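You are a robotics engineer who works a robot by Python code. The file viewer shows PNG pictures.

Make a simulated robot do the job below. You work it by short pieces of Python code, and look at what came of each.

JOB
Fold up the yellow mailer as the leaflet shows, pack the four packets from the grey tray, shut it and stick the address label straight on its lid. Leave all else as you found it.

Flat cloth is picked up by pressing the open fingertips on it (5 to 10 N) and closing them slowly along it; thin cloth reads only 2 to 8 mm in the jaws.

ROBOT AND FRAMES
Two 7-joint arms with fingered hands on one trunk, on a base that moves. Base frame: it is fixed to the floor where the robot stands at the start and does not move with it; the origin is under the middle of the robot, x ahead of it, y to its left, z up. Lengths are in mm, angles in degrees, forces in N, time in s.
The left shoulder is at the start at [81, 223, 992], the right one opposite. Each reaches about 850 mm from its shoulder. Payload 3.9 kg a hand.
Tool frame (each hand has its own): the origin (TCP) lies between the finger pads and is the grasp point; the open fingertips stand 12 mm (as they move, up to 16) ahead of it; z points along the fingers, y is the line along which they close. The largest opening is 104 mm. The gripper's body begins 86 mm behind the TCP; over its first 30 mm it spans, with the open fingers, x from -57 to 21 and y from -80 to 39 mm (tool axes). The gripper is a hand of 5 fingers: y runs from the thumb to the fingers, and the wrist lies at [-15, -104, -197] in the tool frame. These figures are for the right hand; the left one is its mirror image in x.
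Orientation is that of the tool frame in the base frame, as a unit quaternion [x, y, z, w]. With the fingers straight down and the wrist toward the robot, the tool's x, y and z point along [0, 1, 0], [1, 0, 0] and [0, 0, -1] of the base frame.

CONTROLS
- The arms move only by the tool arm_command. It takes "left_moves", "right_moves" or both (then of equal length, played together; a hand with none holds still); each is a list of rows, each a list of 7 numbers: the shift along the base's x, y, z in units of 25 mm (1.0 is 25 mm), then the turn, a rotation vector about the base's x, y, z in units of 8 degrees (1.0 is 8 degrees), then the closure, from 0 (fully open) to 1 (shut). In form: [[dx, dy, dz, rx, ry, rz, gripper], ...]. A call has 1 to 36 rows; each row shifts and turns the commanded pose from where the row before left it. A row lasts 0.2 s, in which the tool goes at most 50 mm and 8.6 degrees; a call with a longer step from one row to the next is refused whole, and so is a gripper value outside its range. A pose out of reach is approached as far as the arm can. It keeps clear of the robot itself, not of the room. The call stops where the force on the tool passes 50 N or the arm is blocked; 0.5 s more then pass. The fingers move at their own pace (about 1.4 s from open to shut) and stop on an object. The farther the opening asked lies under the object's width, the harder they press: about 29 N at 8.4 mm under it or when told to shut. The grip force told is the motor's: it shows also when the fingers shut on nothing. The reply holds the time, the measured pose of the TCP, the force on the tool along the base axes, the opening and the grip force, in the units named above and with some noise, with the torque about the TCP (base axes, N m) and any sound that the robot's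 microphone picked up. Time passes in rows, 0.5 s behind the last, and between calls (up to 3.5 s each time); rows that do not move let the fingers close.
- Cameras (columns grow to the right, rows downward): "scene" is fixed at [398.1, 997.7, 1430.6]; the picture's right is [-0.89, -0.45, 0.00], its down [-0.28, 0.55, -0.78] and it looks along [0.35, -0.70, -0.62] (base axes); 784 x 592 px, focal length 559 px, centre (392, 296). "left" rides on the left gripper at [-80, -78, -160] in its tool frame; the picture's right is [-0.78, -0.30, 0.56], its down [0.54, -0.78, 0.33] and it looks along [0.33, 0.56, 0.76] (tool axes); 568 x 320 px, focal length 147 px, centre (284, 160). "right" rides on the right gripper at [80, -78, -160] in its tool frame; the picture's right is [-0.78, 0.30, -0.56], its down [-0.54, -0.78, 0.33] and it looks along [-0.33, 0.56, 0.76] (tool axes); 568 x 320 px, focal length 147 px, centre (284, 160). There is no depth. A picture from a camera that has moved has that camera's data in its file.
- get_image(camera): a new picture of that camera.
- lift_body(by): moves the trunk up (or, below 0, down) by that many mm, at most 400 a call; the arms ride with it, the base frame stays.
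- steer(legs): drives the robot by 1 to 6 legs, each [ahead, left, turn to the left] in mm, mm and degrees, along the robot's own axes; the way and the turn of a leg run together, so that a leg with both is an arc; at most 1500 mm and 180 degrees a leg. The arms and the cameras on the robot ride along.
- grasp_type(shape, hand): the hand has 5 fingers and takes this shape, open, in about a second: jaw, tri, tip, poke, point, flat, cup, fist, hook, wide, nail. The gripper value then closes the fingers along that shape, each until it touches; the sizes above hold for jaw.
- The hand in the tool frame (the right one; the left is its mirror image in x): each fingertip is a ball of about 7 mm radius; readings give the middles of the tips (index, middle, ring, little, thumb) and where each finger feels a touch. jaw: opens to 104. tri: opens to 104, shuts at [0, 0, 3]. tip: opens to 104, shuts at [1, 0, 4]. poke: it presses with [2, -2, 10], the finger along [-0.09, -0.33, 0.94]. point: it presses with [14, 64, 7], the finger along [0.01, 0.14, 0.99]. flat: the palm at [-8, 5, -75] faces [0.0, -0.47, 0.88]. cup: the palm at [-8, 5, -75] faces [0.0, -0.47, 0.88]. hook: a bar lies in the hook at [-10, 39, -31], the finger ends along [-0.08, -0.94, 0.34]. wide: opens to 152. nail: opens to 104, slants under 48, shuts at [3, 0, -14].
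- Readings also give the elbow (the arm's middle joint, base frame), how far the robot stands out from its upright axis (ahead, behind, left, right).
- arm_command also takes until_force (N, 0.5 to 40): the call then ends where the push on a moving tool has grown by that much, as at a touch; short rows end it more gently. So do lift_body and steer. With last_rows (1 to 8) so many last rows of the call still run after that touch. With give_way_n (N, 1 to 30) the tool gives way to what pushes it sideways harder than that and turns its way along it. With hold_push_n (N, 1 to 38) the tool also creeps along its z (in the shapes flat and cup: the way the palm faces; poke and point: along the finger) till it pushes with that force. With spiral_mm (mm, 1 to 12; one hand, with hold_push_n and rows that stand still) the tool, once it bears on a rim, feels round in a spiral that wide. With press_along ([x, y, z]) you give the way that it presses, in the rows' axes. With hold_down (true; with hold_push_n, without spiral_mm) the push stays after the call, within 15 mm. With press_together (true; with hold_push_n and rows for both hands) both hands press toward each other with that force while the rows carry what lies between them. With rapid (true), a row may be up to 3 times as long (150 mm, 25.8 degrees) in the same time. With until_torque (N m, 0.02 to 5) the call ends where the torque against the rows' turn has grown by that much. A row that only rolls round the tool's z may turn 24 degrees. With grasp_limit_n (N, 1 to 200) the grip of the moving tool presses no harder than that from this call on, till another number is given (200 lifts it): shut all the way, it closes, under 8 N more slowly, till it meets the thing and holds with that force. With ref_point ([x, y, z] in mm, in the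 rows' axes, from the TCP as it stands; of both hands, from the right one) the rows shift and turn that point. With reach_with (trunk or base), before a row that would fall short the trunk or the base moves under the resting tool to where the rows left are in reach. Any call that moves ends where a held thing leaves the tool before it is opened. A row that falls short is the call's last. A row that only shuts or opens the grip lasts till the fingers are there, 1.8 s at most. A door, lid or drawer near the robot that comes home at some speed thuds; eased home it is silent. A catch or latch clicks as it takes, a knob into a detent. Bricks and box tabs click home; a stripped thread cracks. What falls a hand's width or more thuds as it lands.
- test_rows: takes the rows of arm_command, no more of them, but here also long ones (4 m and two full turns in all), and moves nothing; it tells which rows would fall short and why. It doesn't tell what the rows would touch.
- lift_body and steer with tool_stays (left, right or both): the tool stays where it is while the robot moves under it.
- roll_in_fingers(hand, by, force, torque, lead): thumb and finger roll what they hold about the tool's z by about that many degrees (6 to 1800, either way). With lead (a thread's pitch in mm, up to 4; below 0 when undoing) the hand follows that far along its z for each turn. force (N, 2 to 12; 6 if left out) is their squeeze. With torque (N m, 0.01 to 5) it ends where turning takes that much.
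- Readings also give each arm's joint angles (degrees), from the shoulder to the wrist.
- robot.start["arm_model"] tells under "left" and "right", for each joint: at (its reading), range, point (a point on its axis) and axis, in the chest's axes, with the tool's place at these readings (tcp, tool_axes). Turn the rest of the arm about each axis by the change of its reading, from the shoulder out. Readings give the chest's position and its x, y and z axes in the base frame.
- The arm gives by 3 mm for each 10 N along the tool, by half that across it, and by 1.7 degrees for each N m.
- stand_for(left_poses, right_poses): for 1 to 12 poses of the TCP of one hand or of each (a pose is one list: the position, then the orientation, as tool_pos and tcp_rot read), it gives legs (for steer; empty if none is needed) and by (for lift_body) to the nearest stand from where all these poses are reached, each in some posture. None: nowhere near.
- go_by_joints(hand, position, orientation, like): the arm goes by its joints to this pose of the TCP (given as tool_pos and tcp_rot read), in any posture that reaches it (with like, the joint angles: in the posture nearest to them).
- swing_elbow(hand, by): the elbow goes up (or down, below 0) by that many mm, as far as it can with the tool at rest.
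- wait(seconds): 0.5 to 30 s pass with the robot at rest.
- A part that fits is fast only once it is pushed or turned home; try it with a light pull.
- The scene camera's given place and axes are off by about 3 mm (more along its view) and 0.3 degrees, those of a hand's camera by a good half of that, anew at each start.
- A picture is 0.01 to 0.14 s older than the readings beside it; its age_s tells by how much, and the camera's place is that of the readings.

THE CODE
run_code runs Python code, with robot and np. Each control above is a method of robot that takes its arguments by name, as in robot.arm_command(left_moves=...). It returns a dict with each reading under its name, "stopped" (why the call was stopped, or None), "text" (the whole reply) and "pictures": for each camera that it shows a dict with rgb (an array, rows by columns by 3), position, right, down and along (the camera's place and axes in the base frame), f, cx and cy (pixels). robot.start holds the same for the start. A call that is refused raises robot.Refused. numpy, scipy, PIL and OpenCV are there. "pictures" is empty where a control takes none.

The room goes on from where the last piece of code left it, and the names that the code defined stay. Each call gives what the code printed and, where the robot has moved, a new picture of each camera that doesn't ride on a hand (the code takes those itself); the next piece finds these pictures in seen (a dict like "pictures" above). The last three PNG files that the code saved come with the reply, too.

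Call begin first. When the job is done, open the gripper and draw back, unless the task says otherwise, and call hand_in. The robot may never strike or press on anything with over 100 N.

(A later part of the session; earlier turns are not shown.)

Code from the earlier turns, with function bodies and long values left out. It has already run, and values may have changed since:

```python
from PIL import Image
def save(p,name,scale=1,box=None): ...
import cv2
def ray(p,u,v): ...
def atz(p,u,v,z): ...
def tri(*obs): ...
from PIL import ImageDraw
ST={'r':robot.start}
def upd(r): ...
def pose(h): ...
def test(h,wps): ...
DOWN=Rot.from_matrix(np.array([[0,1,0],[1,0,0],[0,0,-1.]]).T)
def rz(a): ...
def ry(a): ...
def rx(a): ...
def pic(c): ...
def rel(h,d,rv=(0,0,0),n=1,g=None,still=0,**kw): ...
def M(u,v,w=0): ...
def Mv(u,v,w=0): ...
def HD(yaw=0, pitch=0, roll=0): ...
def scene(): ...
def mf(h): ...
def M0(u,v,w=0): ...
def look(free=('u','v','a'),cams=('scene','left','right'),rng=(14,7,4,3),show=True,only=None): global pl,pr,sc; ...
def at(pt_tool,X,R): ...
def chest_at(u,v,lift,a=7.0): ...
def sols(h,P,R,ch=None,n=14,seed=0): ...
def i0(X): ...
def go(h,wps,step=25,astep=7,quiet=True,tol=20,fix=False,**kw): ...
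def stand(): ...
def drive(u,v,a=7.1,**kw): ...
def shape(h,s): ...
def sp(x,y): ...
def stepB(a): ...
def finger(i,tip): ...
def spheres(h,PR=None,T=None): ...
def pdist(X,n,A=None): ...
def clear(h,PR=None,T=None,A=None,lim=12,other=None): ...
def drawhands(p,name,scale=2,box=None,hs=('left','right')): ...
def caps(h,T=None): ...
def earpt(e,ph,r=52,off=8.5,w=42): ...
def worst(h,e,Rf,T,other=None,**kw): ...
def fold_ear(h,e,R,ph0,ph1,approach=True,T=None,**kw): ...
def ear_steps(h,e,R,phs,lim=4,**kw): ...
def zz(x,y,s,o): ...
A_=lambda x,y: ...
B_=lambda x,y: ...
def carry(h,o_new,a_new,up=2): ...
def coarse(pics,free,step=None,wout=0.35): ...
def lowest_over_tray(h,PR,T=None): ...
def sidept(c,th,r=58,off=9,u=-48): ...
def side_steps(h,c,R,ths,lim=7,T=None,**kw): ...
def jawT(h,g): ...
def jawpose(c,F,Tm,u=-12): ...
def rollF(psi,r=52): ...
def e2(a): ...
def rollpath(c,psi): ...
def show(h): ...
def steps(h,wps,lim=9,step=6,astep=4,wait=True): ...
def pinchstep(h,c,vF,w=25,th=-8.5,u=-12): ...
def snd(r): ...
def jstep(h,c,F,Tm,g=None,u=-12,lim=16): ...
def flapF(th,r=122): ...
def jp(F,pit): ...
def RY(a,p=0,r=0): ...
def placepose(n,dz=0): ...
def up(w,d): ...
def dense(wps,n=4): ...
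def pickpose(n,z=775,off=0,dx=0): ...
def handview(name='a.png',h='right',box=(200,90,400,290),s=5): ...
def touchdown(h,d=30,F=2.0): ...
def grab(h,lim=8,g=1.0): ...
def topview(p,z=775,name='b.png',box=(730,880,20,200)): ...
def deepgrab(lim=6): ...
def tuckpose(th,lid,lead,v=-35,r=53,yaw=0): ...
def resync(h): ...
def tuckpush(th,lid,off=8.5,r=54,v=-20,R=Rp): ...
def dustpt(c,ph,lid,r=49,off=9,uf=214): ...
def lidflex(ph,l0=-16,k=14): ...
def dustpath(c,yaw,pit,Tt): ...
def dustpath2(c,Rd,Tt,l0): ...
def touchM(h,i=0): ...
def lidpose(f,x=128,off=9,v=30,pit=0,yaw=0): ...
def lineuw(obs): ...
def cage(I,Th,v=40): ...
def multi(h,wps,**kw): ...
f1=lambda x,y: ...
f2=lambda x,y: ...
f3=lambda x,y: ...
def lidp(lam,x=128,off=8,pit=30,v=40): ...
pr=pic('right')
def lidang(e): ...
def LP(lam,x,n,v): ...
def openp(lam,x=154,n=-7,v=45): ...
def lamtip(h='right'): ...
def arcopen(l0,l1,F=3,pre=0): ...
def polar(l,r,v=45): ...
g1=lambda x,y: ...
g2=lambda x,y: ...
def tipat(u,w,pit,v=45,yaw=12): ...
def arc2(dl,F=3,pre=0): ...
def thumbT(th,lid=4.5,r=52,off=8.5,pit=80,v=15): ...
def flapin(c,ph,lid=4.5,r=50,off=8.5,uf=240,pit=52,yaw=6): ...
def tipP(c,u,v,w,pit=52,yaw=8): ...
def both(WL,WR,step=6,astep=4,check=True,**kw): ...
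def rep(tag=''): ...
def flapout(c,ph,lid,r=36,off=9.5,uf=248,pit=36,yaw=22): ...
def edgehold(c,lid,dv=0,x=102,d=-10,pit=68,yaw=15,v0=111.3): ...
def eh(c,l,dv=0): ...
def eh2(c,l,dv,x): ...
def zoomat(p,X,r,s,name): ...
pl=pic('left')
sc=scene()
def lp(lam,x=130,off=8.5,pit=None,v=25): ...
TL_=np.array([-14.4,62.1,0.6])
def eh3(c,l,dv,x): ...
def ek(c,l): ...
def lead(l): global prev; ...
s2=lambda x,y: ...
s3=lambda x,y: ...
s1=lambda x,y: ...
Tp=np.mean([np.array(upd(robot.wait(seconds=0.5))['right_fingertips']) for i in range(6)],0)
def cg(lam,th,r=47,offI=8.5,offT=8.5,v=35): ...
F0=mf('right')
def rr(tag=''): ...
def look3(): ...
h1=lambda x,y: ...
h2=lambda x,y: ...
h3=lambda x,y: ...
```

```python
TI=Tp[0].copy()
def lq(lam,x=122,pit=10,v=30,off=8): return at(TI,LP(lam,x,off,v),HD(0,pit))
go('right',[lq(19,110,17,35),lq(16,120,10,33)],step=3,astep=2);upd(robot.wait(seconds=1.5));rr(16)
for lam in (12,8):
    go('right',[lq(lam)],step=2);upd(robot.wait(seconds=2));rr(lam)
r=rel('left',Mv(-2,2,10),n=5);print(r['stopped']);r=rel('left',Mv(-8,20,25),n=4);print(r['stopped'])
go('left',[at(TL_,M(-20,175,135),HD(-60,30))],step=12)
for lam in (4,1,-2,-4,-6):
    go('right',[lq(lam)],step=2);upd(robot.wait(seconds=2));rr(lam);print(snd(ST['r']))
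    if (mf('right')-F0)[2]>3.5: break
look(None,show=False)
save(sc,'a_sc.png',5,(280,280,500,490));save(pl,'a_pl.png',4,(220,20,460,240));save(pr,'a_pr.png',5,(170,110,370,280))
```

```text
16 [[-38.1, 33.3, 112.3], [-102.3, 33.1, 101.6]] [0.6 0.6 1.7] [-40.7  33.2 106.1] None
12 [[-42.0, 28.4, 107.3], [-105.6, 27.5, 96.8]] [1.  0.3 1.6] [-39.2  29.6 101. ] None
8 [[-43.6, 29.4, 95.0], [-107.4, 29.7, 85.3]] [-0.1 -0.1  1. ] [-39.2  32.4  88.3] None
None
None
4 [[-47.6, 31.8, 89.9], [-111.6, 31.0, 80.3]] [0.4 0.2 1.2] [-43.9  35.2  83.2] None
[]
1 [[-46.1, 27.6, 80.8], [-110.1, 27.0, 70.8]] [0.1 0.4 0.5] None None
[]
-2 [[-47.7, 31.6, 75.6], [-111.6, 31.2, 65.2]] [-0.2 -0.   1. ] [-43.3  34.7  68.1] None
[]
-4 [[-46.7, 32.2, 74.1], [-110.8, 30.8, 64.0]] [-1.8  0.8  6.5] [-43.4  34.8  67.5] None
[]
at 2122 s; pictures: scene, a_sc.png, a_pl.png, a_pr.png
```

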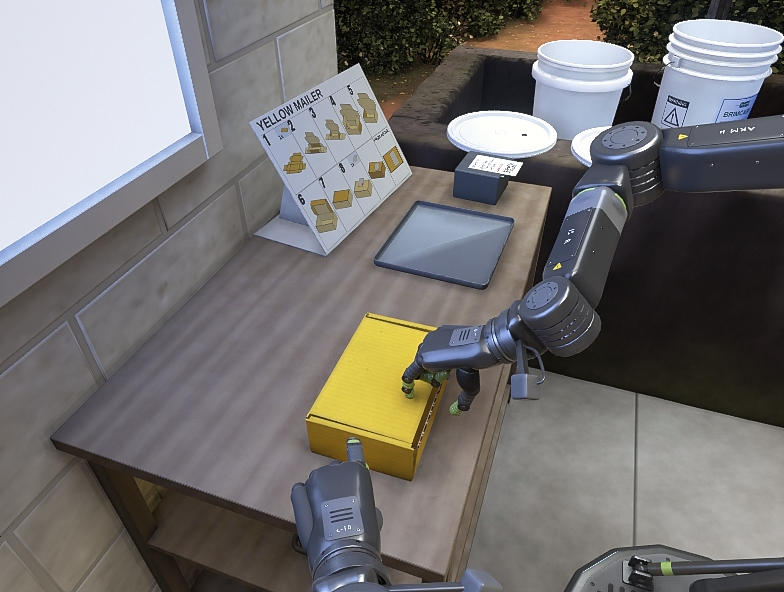

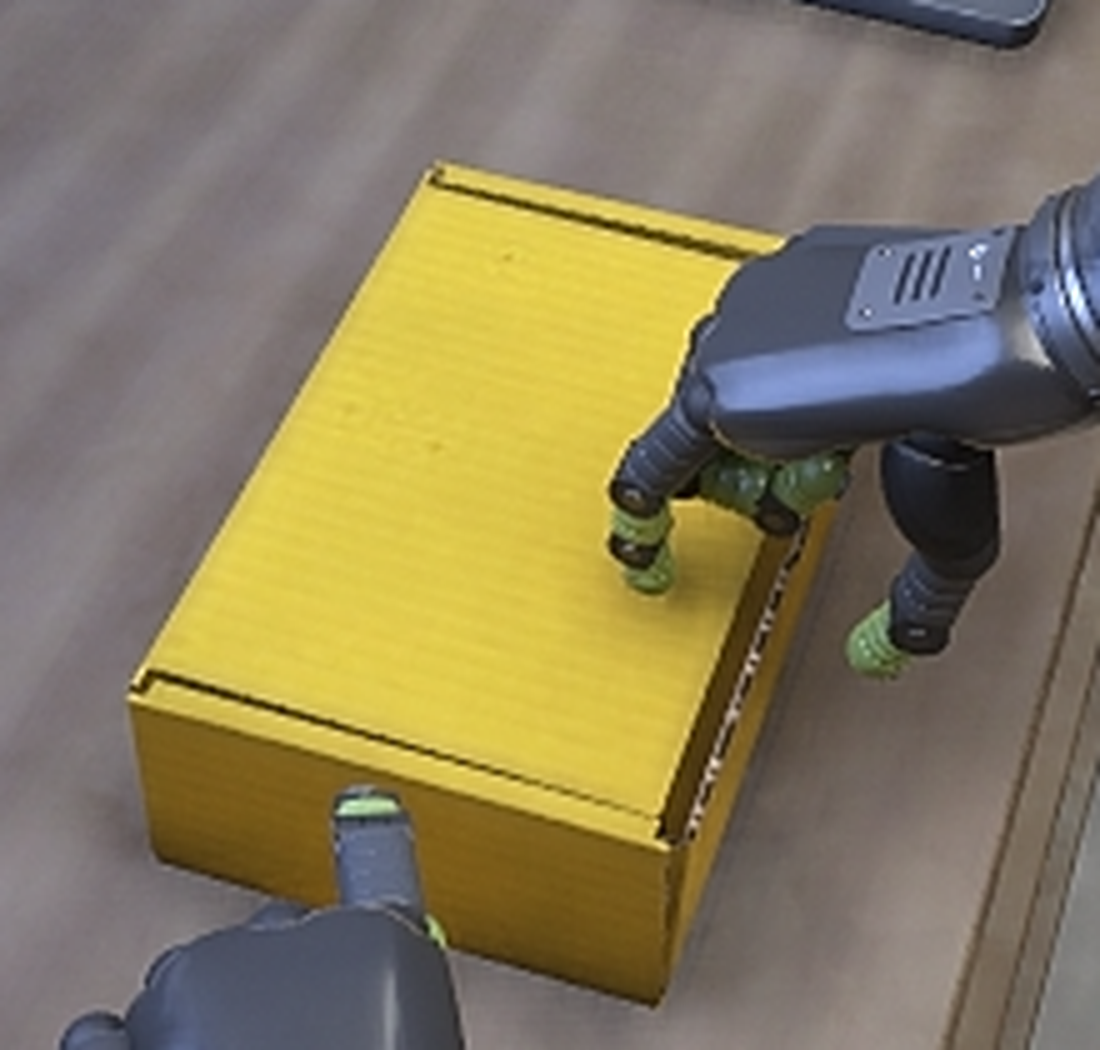

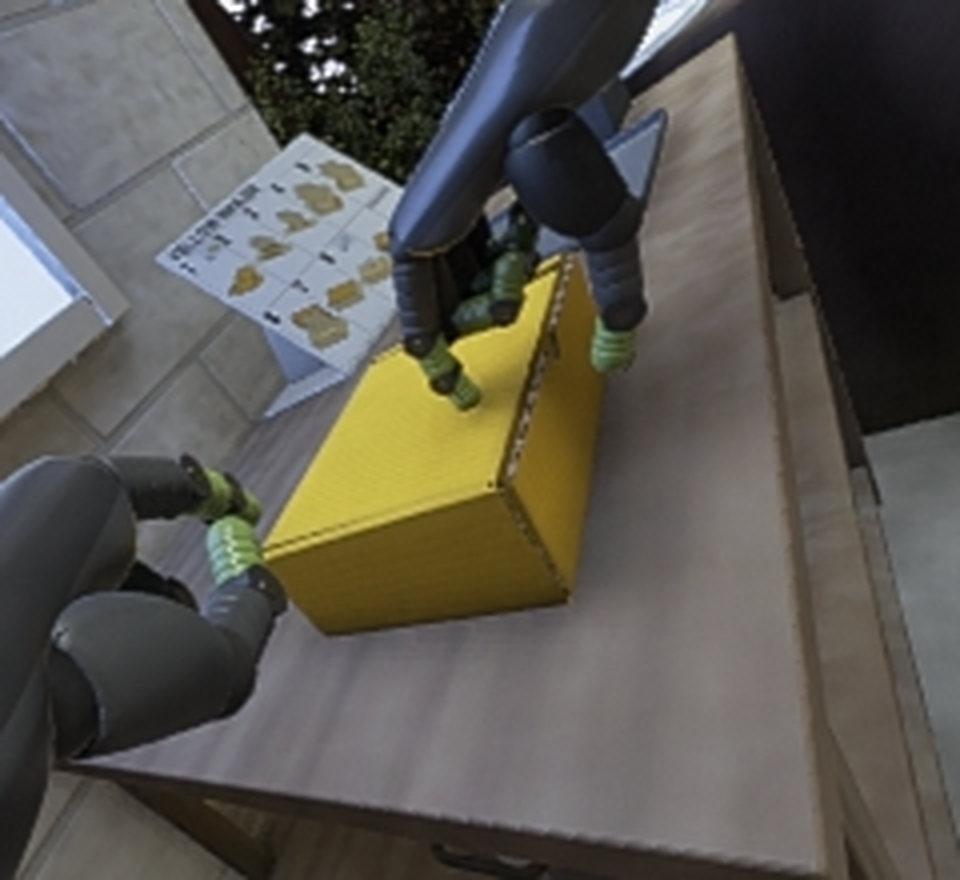

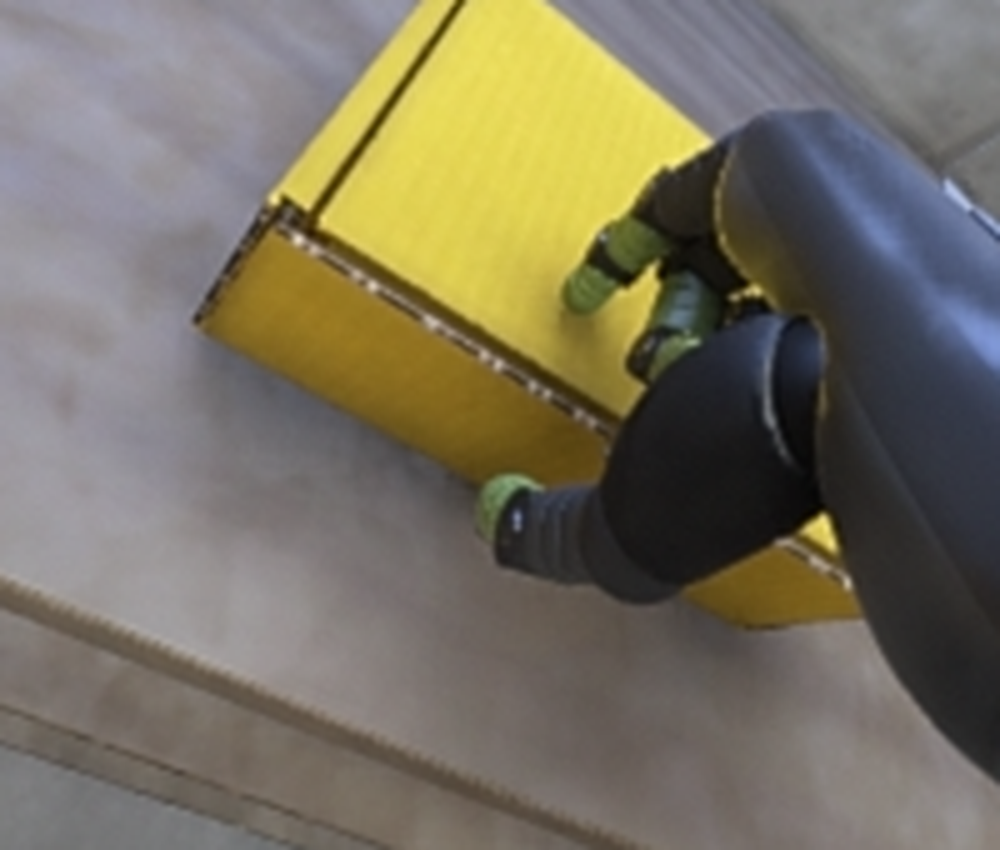

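```python
print(ST['r']['text'][-300:] if 'click' in ST['r']['text'] else 'no click')
for lam in (-1.5,0.5,3,6,10):
    go('right',[lq(lam)],step=2);upd(robot.wait(seconds=2));rr(lam)
go('right',[lq(25)],step=6)
ims=[]
def strip():
    p=pic('left');s=scene()
    a=Image.fromarray(s['rgb']).crop((370,400,450,480)).resize((480,480),Image.LANCZOS);b=Image.fromarray(p['rgb']).crop((310,95,390,175)).resize((480,480),Image.LANCZOS)
    ims.append((a,b))
strip()
for t in (15,30): upd(robot.wait(seconds=t));strip()
o=Image.new('RGB',(1440,960))
for i,(a,b) in enumerate(ims): o.paste(a,(480*i,0));o.paste(b,(480*i,480))
o.save('b.png');look(None,show=False);save(pr,'a_pr.png',5,(170,110,370,280))
```

```text
no click
-1.5 [[-46.5, 29.4, 76.7], [-110.7, 28.5, 66.2]] [-0.8  1.7  5.4] [-41.4  32.9  69.6] None
0.5 [[-48.4, 29.8, 76.4], [-112.3, 29.1, 66.9]] [0.  0.2 0.1] None None
3 [[-44.5, 29.5, 88.4], [-108.3, 28.9, 78.1]] [0.2 0.1 0.3] None None
6 [[-47.6, 30.8, 92.5], [-111.4, 29.5, 82.0]] [0.1 0.1 0.2] None None
10 [[-42.5, 29.0, 101.6], [-106.2, 28.2, 91.1]] [ 0. -0.  0.] None None
at 2185 s; pictures: scene, b.png, a_pr.png
```

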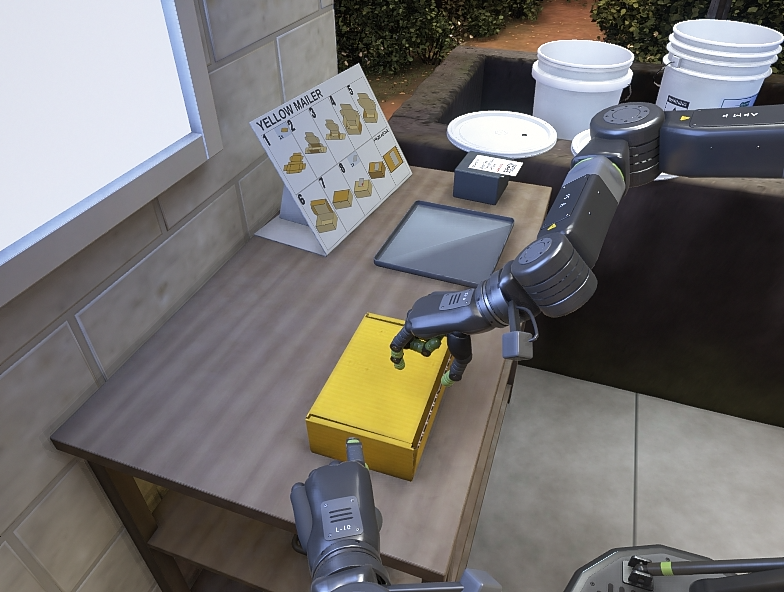

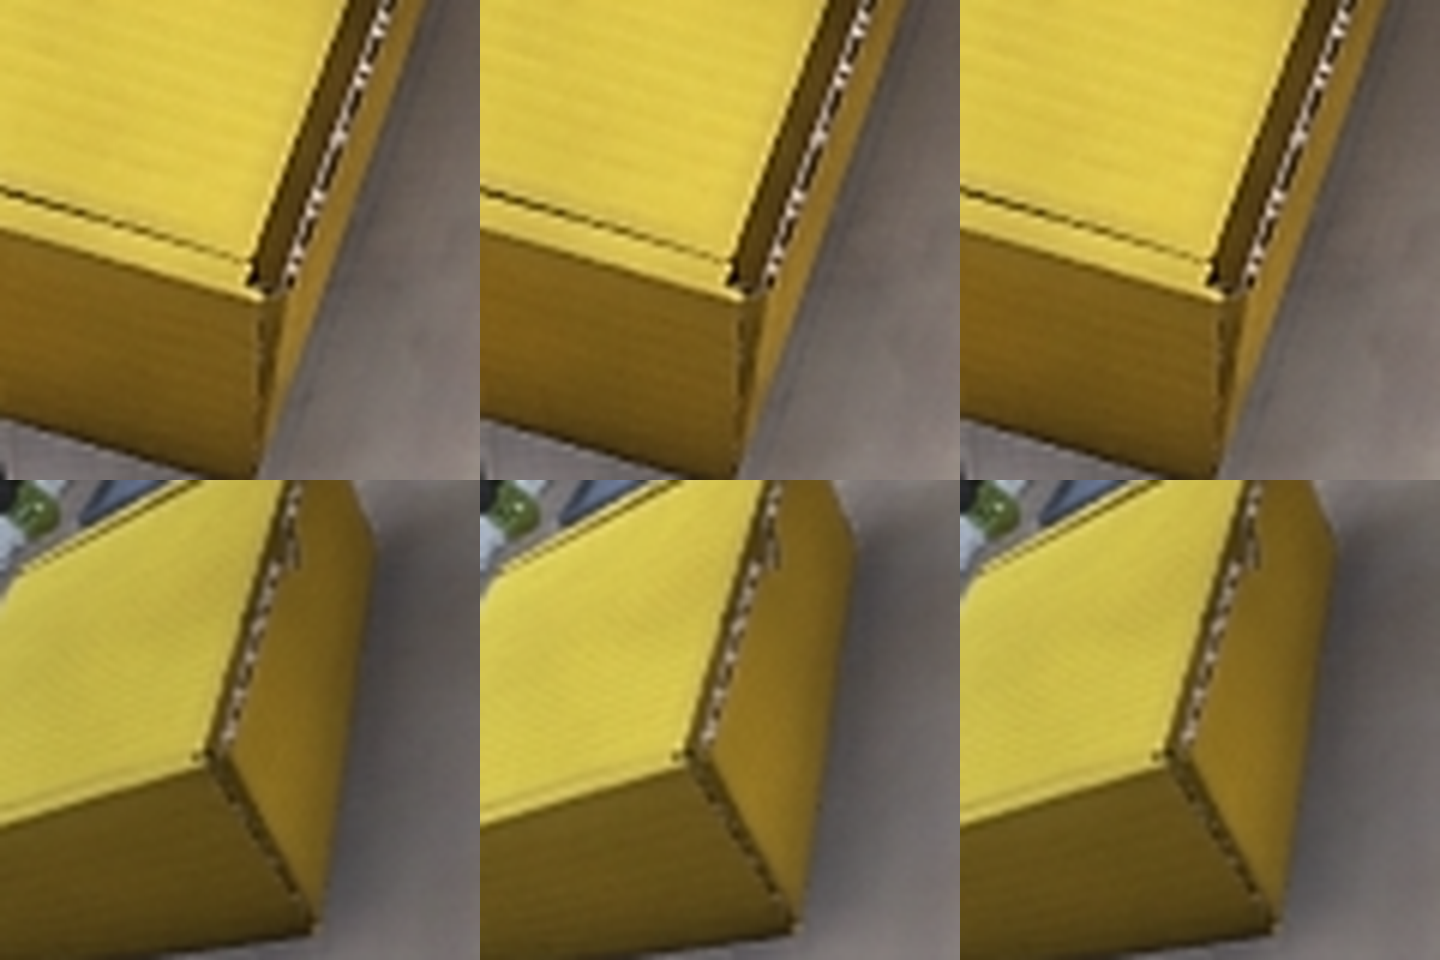

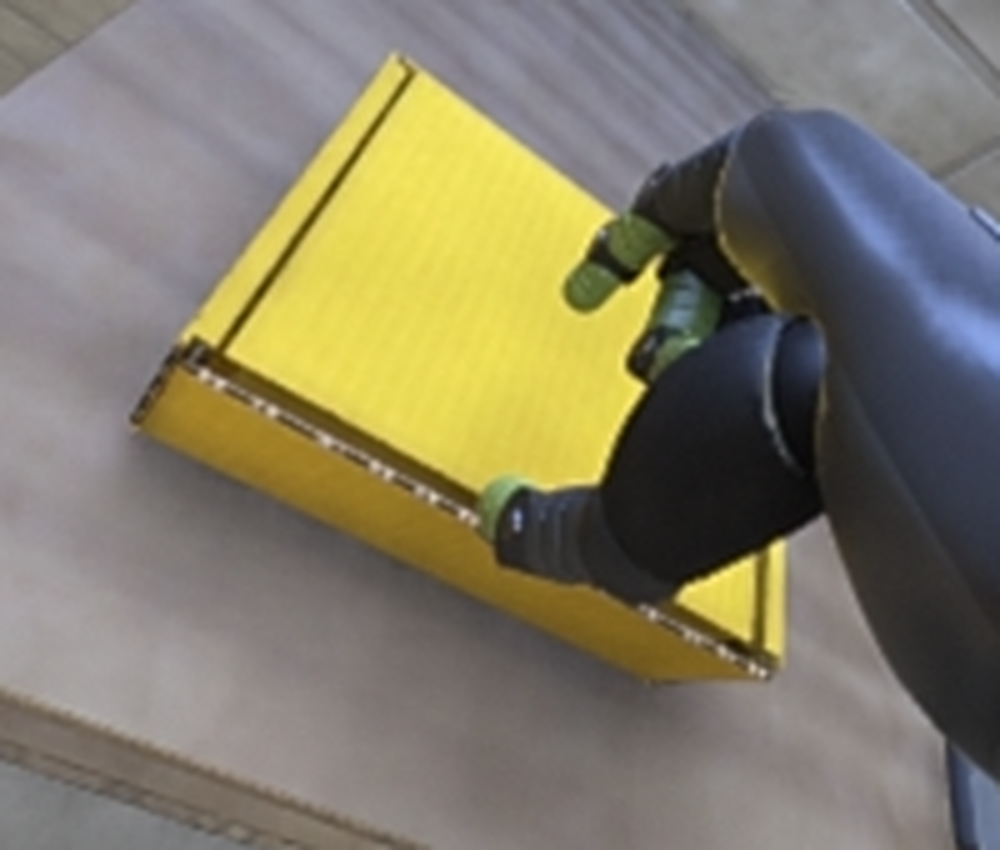

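```python
save(sc,'a_sc.png',8,(435,135,565,225))
for px in ((523,366),(650,396),(783,428)): print('floor',i0(atz(sc,*px,0)).round())
for px in ((552,187),(413,167)): print('table',i0(atz(sc,*px,760.5)).round())
for px in ((454,196),(495,205),(508,186)): print('block',i0(atz(sc,*px,760.5)).round())
print(stand(),ST['r']['stands out'],ST['r']['right_elbow'],i0(np.array(ST['r']['right_elbow'])))
```

```text
floor [-183. -893. -762.]
floor [-607. -896. -762.]
floor [-1004.  -896.  -762.]
table [-166. -770.   -2.]
table [ 205. -761.   -2.]
block [  58. -639.   -2.]
block [ -47. -629.   -2.]
block [ -59. -738.   -2.]
(array([-615.6,   58.1]), 9.5, [-297.0, 95.0]) [611.0, 369.0, 535.0, 362.0] [438.0, 180.6, 1102.6] [-277.9 -234.   340.6]
at 2185 s; pictures: a_sc.png
```

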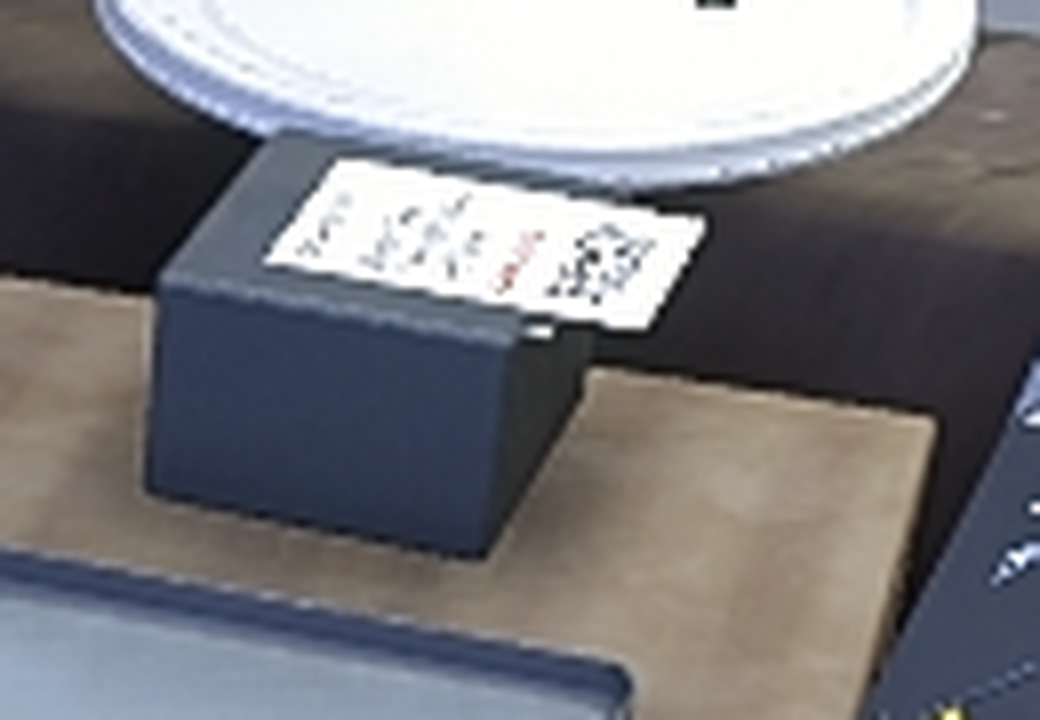

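```python
def R0(yaw=0,pit=0,roll=0): return rz(7.1+yaw)*ry(-pit)*rx(roll)*DOWN
go('right',[up(pose('right'),60),(M0(-130,-190,215),R0(5,45))],step=20)
go('left',[up(pose('left'),50),(M0(-150,300,215),R0(-10,45))],step=20)
print(ST['r']['left_joint angles'],ST['r']['right_joint angles'],ST['r']['stands out'])
drive(-620,-335,7.1)
upd(robot.wait(seconds=1));print(i0(pose('right')[0]),i0(pose('left')[0]))
look(None,show=False);save(pr,'a_pr.png',3);save(pl,'a_pl.png',3)
```

```text
[55.3, 74.2, -81.0, 133.0, -25.8, -47.9, 99.3] [71.3, 75.6, -99.5, 133.2, -26.5, -58.2, 105.8] [524.0, 370.0, 600.0, 603.0]
stand (array([-626.8, -343.4]), 7.1, [-296.0, 95.0]) None
[-152.6 -610.6  215.4] [-157.3 -117.6  217.4]
at 2196 s; pictures: scene, a_pr.png, a_pl.png
```

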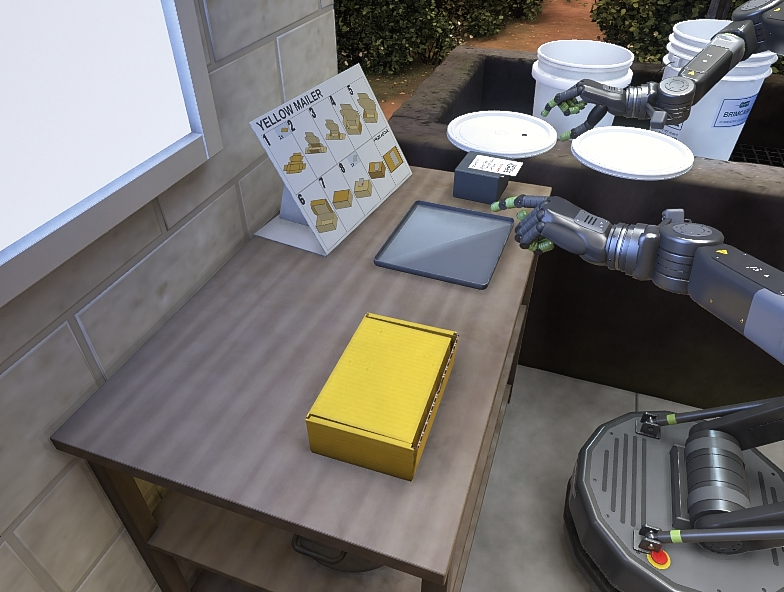

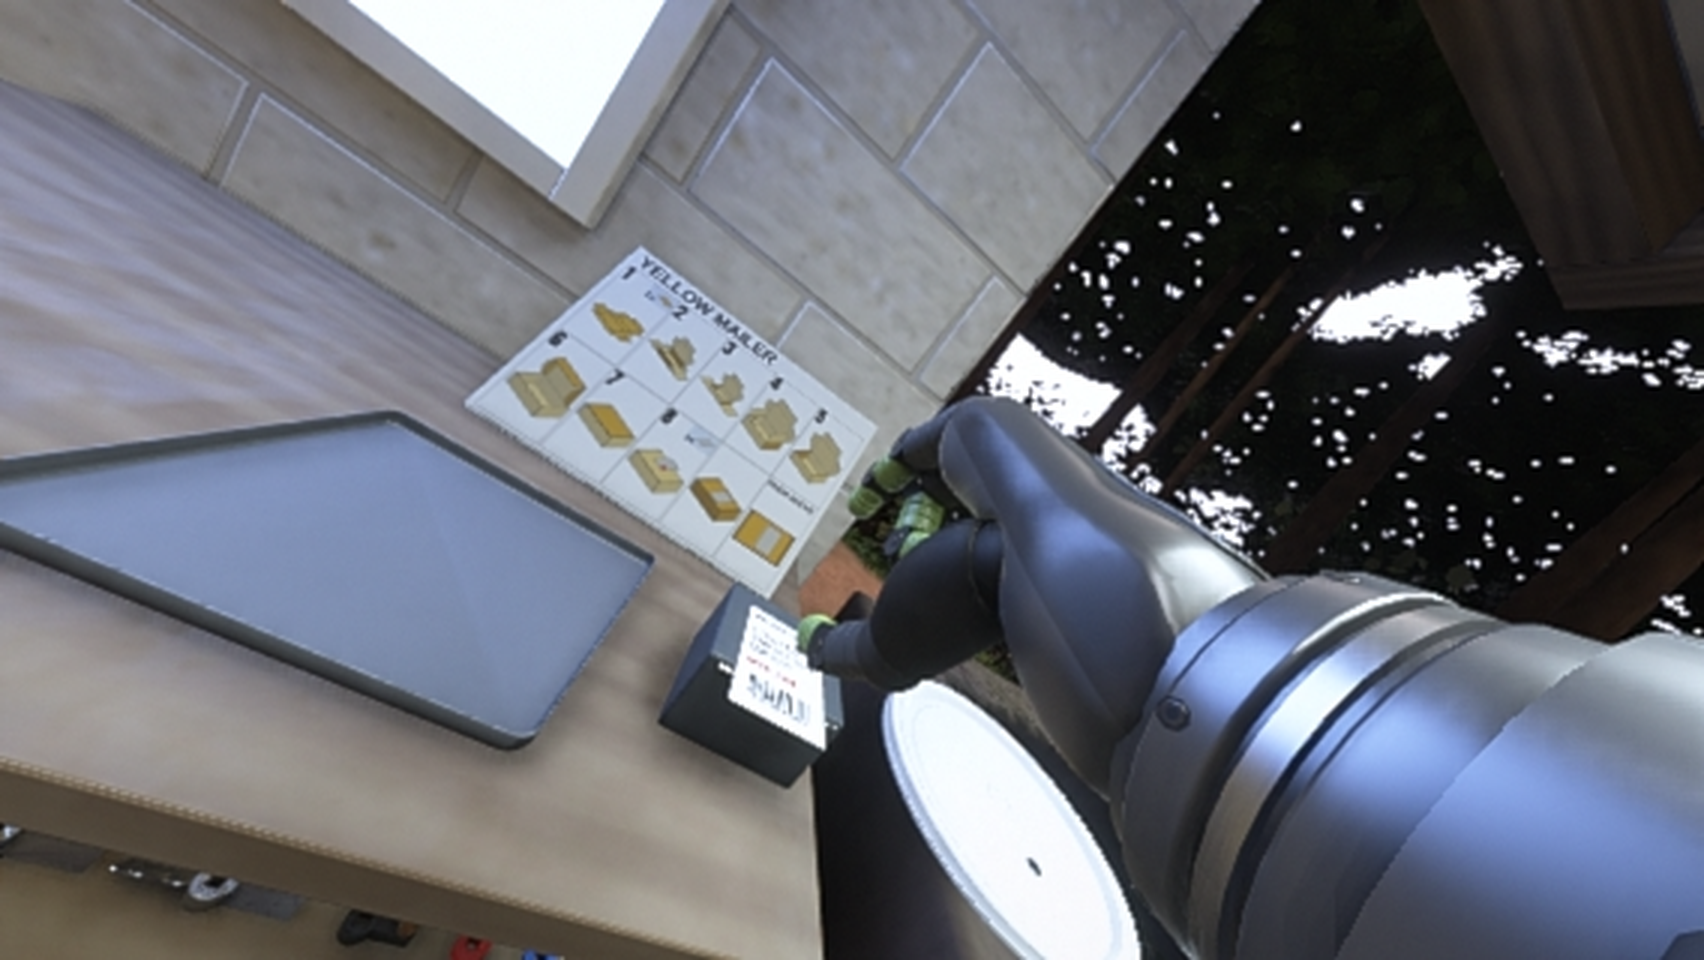

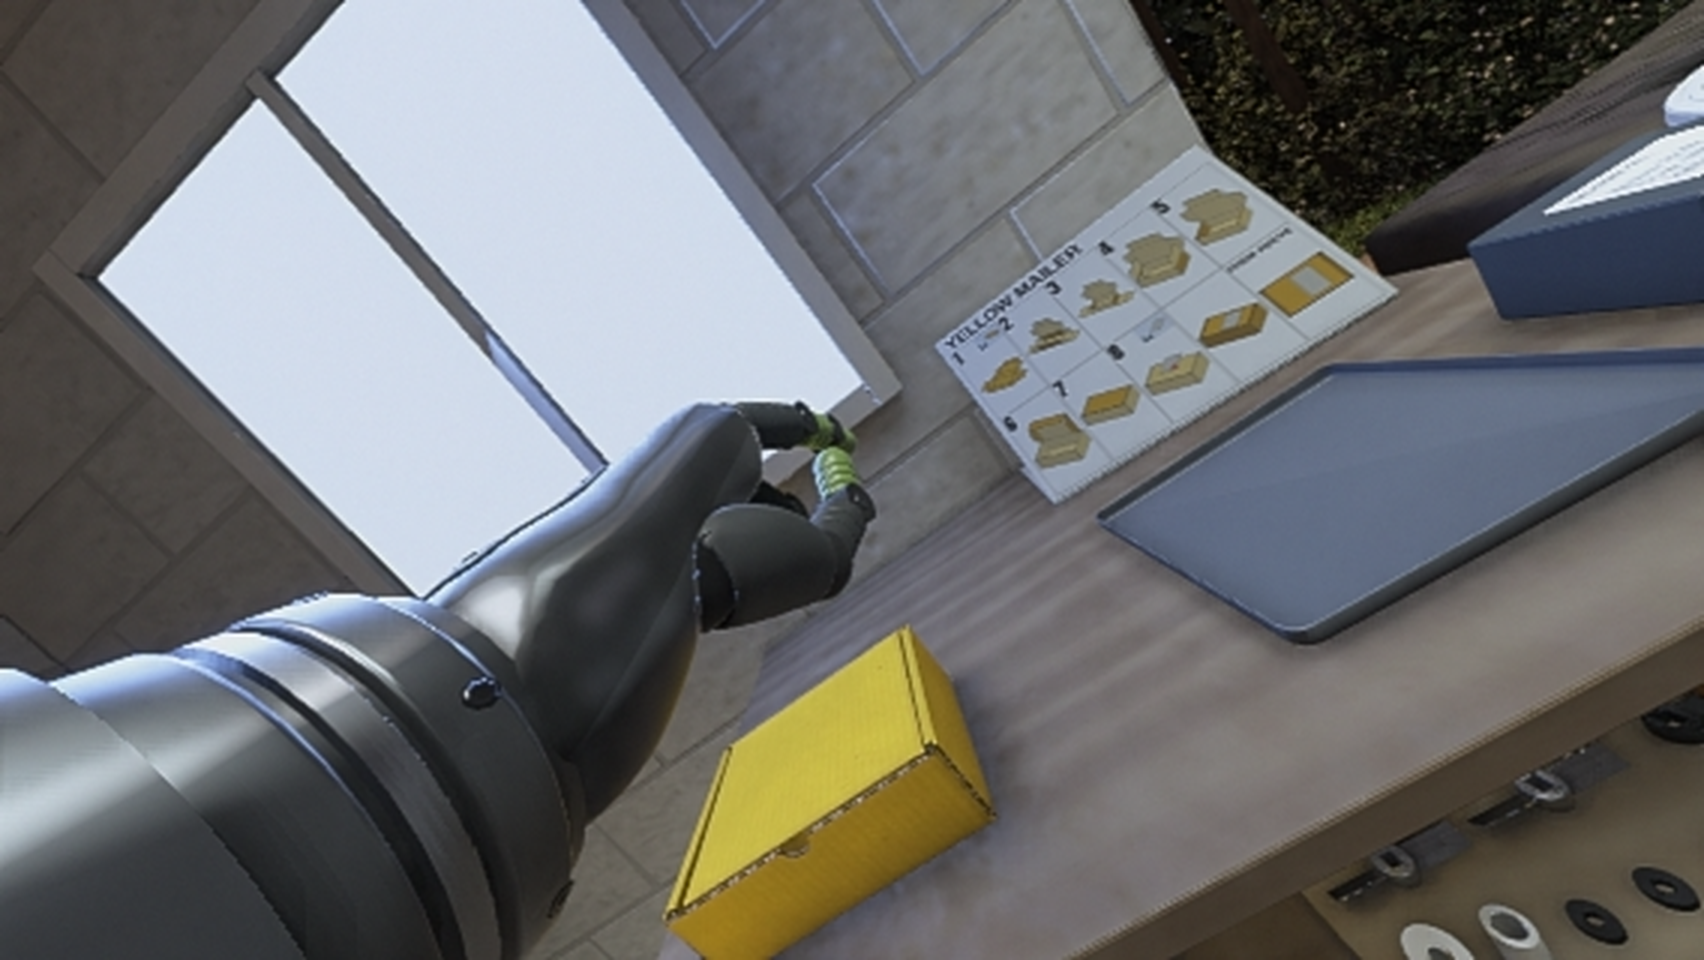

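```python
print(ST['r']['right_elbow'],i0(np.array(ST['r']['right_elbow'])),ST['r']['left_elbow'])
def atv(p,px,v0):
    o,d=ray(p,*px);o=i0(o);d=rz(-7.1).apply(d);return (o+d*(v0-o[1])/d[1]).round()
print([atv(sc,px,-895) for px in ((552,172),(700,186),(783,192),(632,180))])
# label corners by triangulation
c1=lambda x,y:(sc,435+x/8,135+y/8)
for a,b in (((263,265),(751,606)),((648,330),(728,698)),((706,217),(825,750))):
    X,e=tri(c1(*a),(pr,b[0]/3,b[1]/3));print(i0(X).round(1),X.round(1),e)
P=M0(-70,-678,80);R=R0(-5.5,90)
for mg,q,el in sols('right',P,R): print(round(mg),q.round(),i0(el).round())
for lift in (60,110):
    print(lift)
    for mg,q,el in sols('right',P,R,ch=chest_at(-626,-343,lift)): print(round(mg),q.round(),i0(el).round())
```

```text
[281.1, -488.4, 1140.8] [-516.3 -878.4  378.8] [143.5, 572.2, 1117.9]
[array([-154., -895.,  -19.]), array([-521., -895.,    2.]), array([-703., -895.,   18.]), array([-359., -895.,   -8.])]
[  29.9 -644.2   74.8] [ 794.2 -188.4  836.8] [1.0, 1.0]
[ -87.  -634.6   77.4] [ 677.  -193.4  839.4] [1.1, 1.1]
[ -91.4 -712.2   78. ] [ 682.2 -270.9  840. ] [2.4, 2.4]
35 [11. 12. -0. 58. 12. 59.  1.] [-539. -637.  106.]
19 [ 16.  -4.  33.  58. -31.  62.  23.] [-514. -554.  105.]
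15 [ 34.  38. -78.  58. -94. -86. 157.] [-465. -754.  192.]
7 [  31.  -16.   71.   58.  109.  -78. -144.] [-450. -497.  141.]
60
32 [ 41.  58. -74.  95. -88. -81. 140.] [-466. -834.  140.]
32 [ 6.  9. 10. 95.  4. 34.  7.] [-566. -623.  -24.]
30 [  16.   47.  -36.   95. -106.  -62.  142.] [-527. -799.   72.]
16 [ 12.  -7.  27.  95. -37.  39.  37.] [-537. -534.  -25.]
4 [  21.  -19.   44.   95.  119.  -51. -128.] [-494. -473.   -5.]
110
32 [ 7.  9.  9. 79.  3. 44.  7.] [-560. -619.   34.]
25 [ 36.  49. -75.  79. -92. -83. 147.] [-468. -802.  163.]
23 [  21.   44.  -49.   79. -107.  -70.  149.] [-511. -782.  121.]
16 [ 12.  -7.  29.  79. -33.  49.  30.] [-533. -539.   34.]
3 [  25.  -20.   55.   79.  117.  -63. -135.] [-476. -472.   64.]
at 2196 s; pictures: none, as the robot has not moved
```

```python
for h in ('right','left'):
    r=upd(robot.swing_elbow(hand=h,by=-350));print(h,r[h+'_joint angles'],i0(np.array(r[h+'_elbow'])).round(),r['stopped'])
print(ST['r']['stands out'])
shape('right','jaw')
W=[(M0(-110,-745,200),R0(0,55))]
print(test('right',W)[:200])
go('right',W,step=15);upd(robot.wait(seconds=1));pA=pic('right');save(pA,'a_pr.png',3);print(ST['r']['right_joint angles'],i0(pA['position']))
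```

```text
right [-2.7, 33.6, -1.5, 133.2, 3.6, -44.2, 30.8] [-613. -749.  141.] None
left [-1.1, 20.3, 3.7, 132.9, 23.7, -46.0, 2.0] [-606.   -4.  113.] None
[524.0, 370.0, 403.0, 479.0]
every row is in reach
right fingertips at the last pose, as now bent (base frame): [[706.0, -293.0, 1008.0], [709.0, -310.0, 1007.0], [707.0, -328.0, 1010.0], [692.0, -345.0, 1017.0], [637.0, -308.0, 
[-6.2, 40.6, 8.8, 111.0, 9.8, -13.5, 31.7] [-283.9 -662.3  226.9]
at 2209 s; pictures: scene, a_pr.png
```

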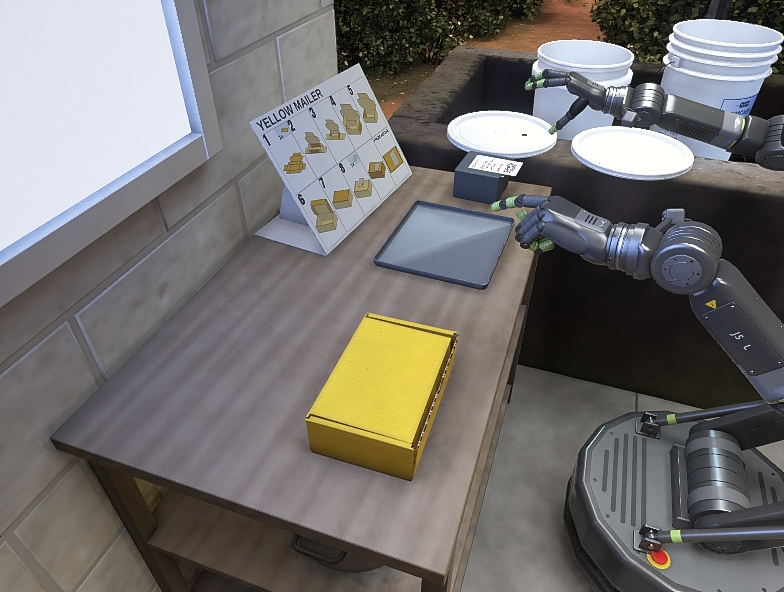

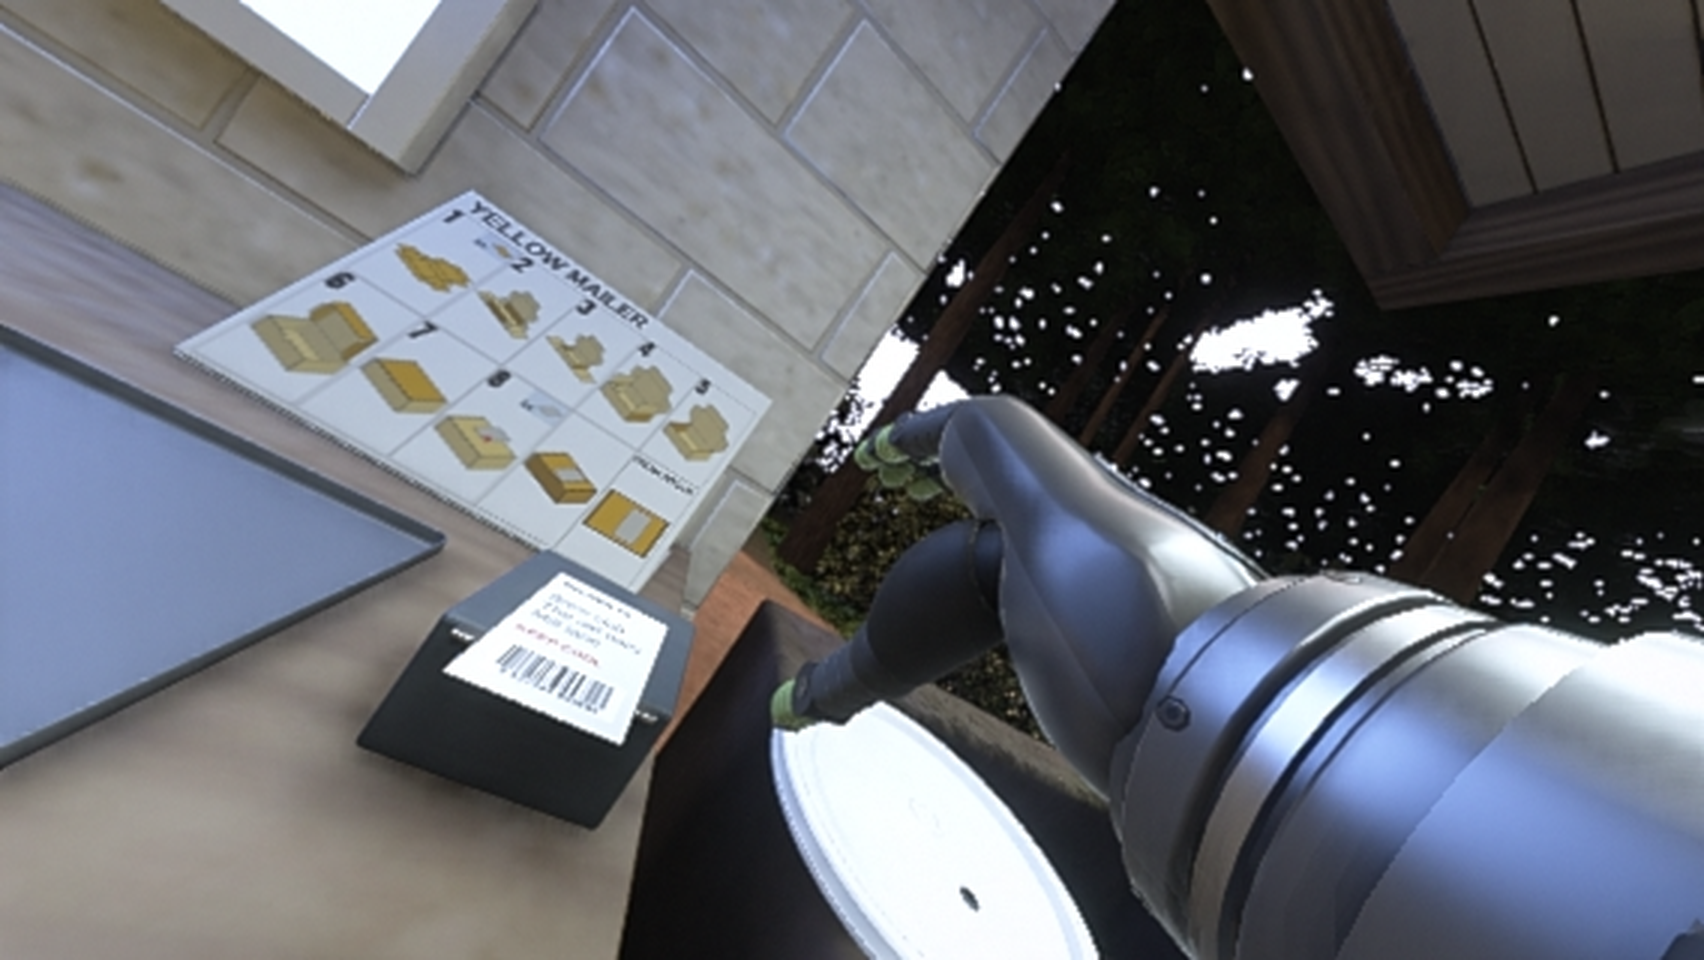

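```python
go('right',[(M0(20,-745,215),R0(0,50))],step=15);upd(robot.wait(seconds=1));pB=pic('right');save(pB,'a_pr.png',3)
# rectify the leaflet from its four corners in the previous picture
src=np.float32([[470,190],[771,402],[629,604],[175,353]])/3-.5
print(i0(pB['position']))
```

```text
[-151.8 -666.7  258.1]
at 2216 s; pictures: scene, a_pr.png
```

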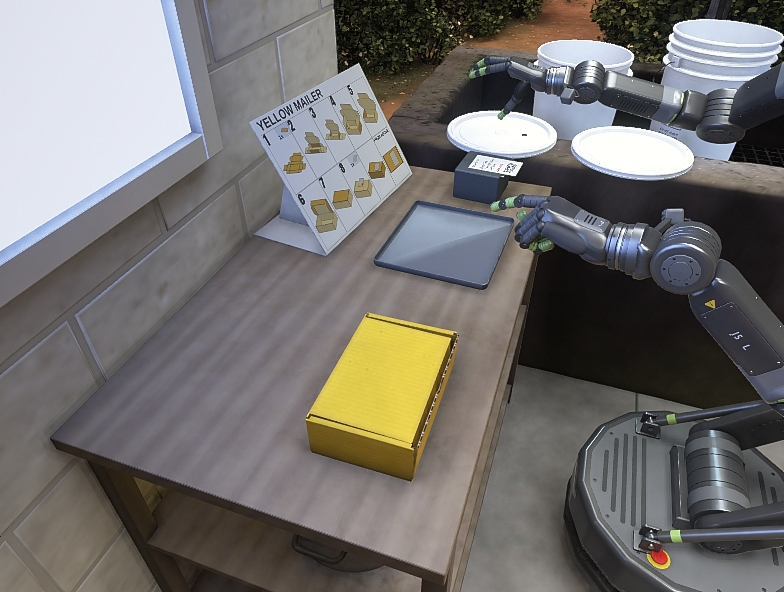

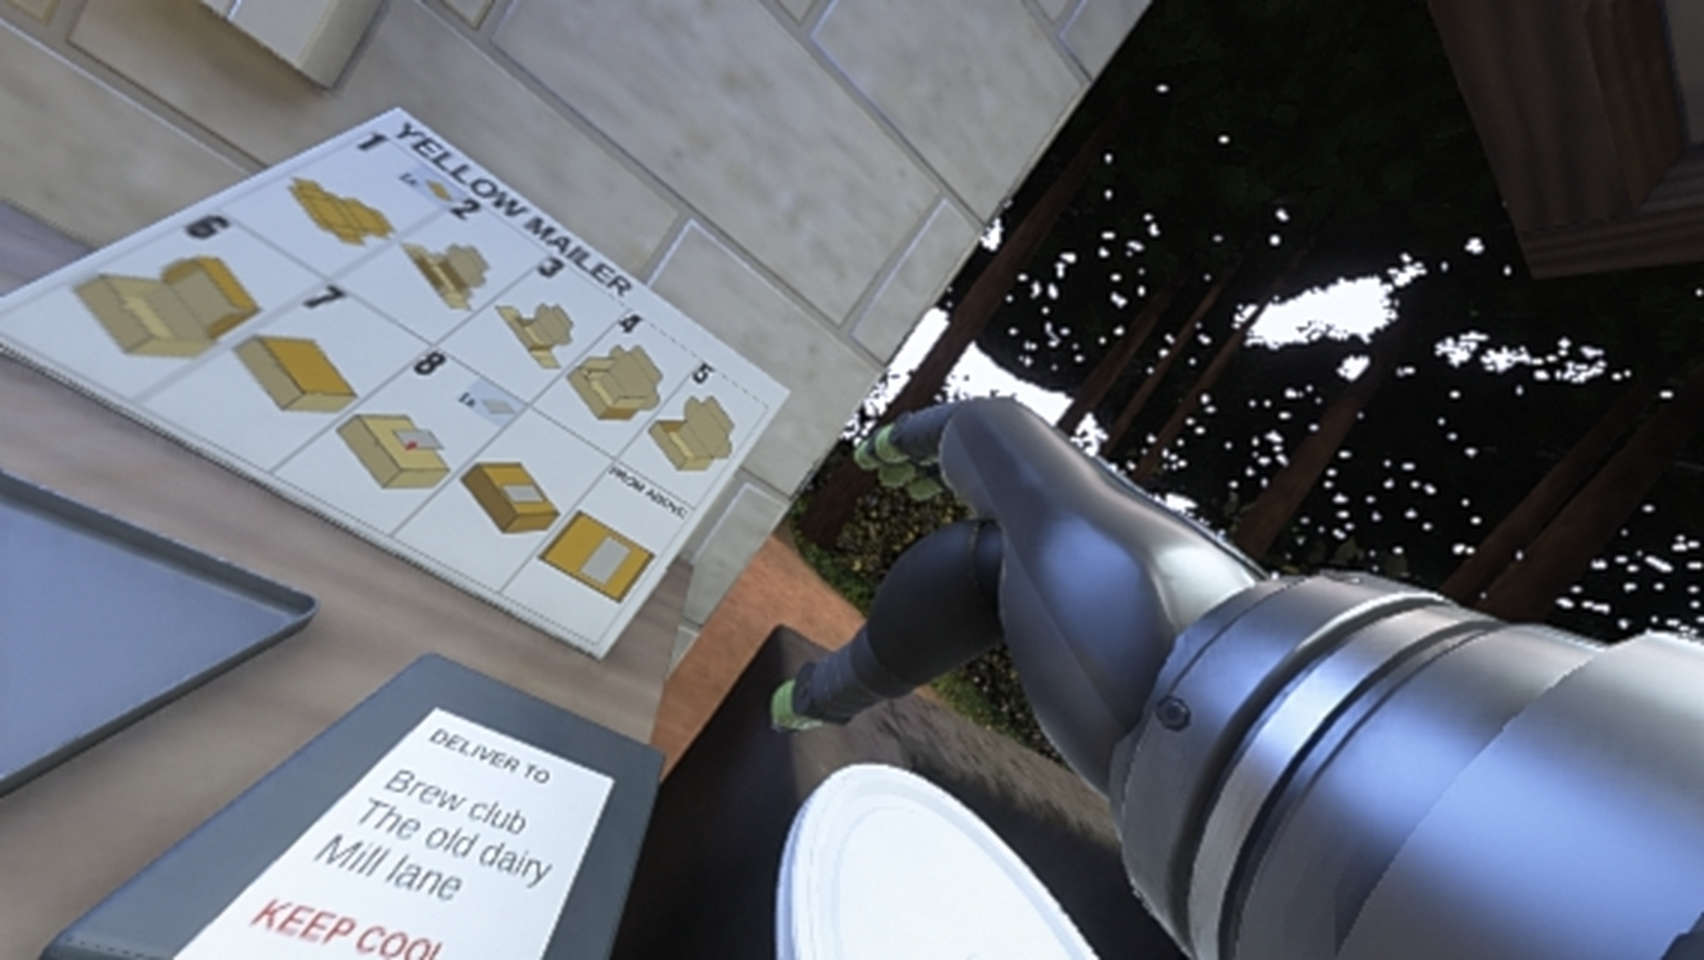

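```python
a3=lambda x,y:(pA,x/3,y/3);b3=lambda x,y:(pB,x/3,y/3)
for n,o in (('FL',[a3(560,572),b3(437,708),c1(263,265)]),('FR',[a3(668,625),b3(614,779),c1(337,158)]),('NL',[a3(444,672),(pr,728/3,698/3),c1(648,330)]),('NR',[a3(620,744),(pr,825/3,750/3),c1(706,217)]),('blockFL',[a3(546,549),b3(429,654),c1(160,283)])):
    X,e=tri(*o);print(n,i0(X).round(1),e)
for px in ((357,742),(593,828)): print('block foot',i0(atz(pA,px[0]/3,px[1]/3,760.5)).round(1))
# sharpen the top-view panel by averaging several frames
fr=np.mean([pic('right')['rgb'].astype(float) for i in range(5)],0).astype(np.uint8)
src=np.float32([[580,511],[654,551],[617,602],[540,555]])/3-.5
dst=np.float32([[100,100],[100+238*3,100],[100+238*3,100+154*3],[100,100+154*3]])
H_=cv2.getPerspectiveTransform(src,dst);im=Image.fromarray(cv2.warpPerspective(fr,H_,(920,660),flags=cv2.INTER_CUBIC));d=ImageDraw.Draw(im)
for v in range(-100,101,20): x=100+(119-v)*3;d.line([(x,70),(x,95)],fill=(255,0,0));d.text((x-8,55),str(v),fill=(255,0,0))
for u in range(-60,61,20): y=100+(77-u)*3;d.line([(70,y),(95,y)],fill=(255,0,0));d.text((45,y-5),str(u),fill=(255,0,0))
im.save('b.png');save(fr,'c.png',10,(105,115,235,210))
```

```text
FL [  30.1 -643.2   75.9] [1.6, 1.4, 0.4]
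FR [  24.4 -719.4   77.3] [1.3, 0.8, 1.6]
NL [ -86.9 -635.1   76.8] [0.6, 1.0, 1.4]
NR [ -92.3 -710.4   78.2] [1.7, 1.8, 3.2]
blockFL [  56.9 -625.5   73.4] [1.5, 1.1, 0.7]
block foot [ -45.1 -616.3   -1.5]
block foot [ -54.4 -732.7   -1.5]
at 2219 s; pictures: b.png, c.png
```

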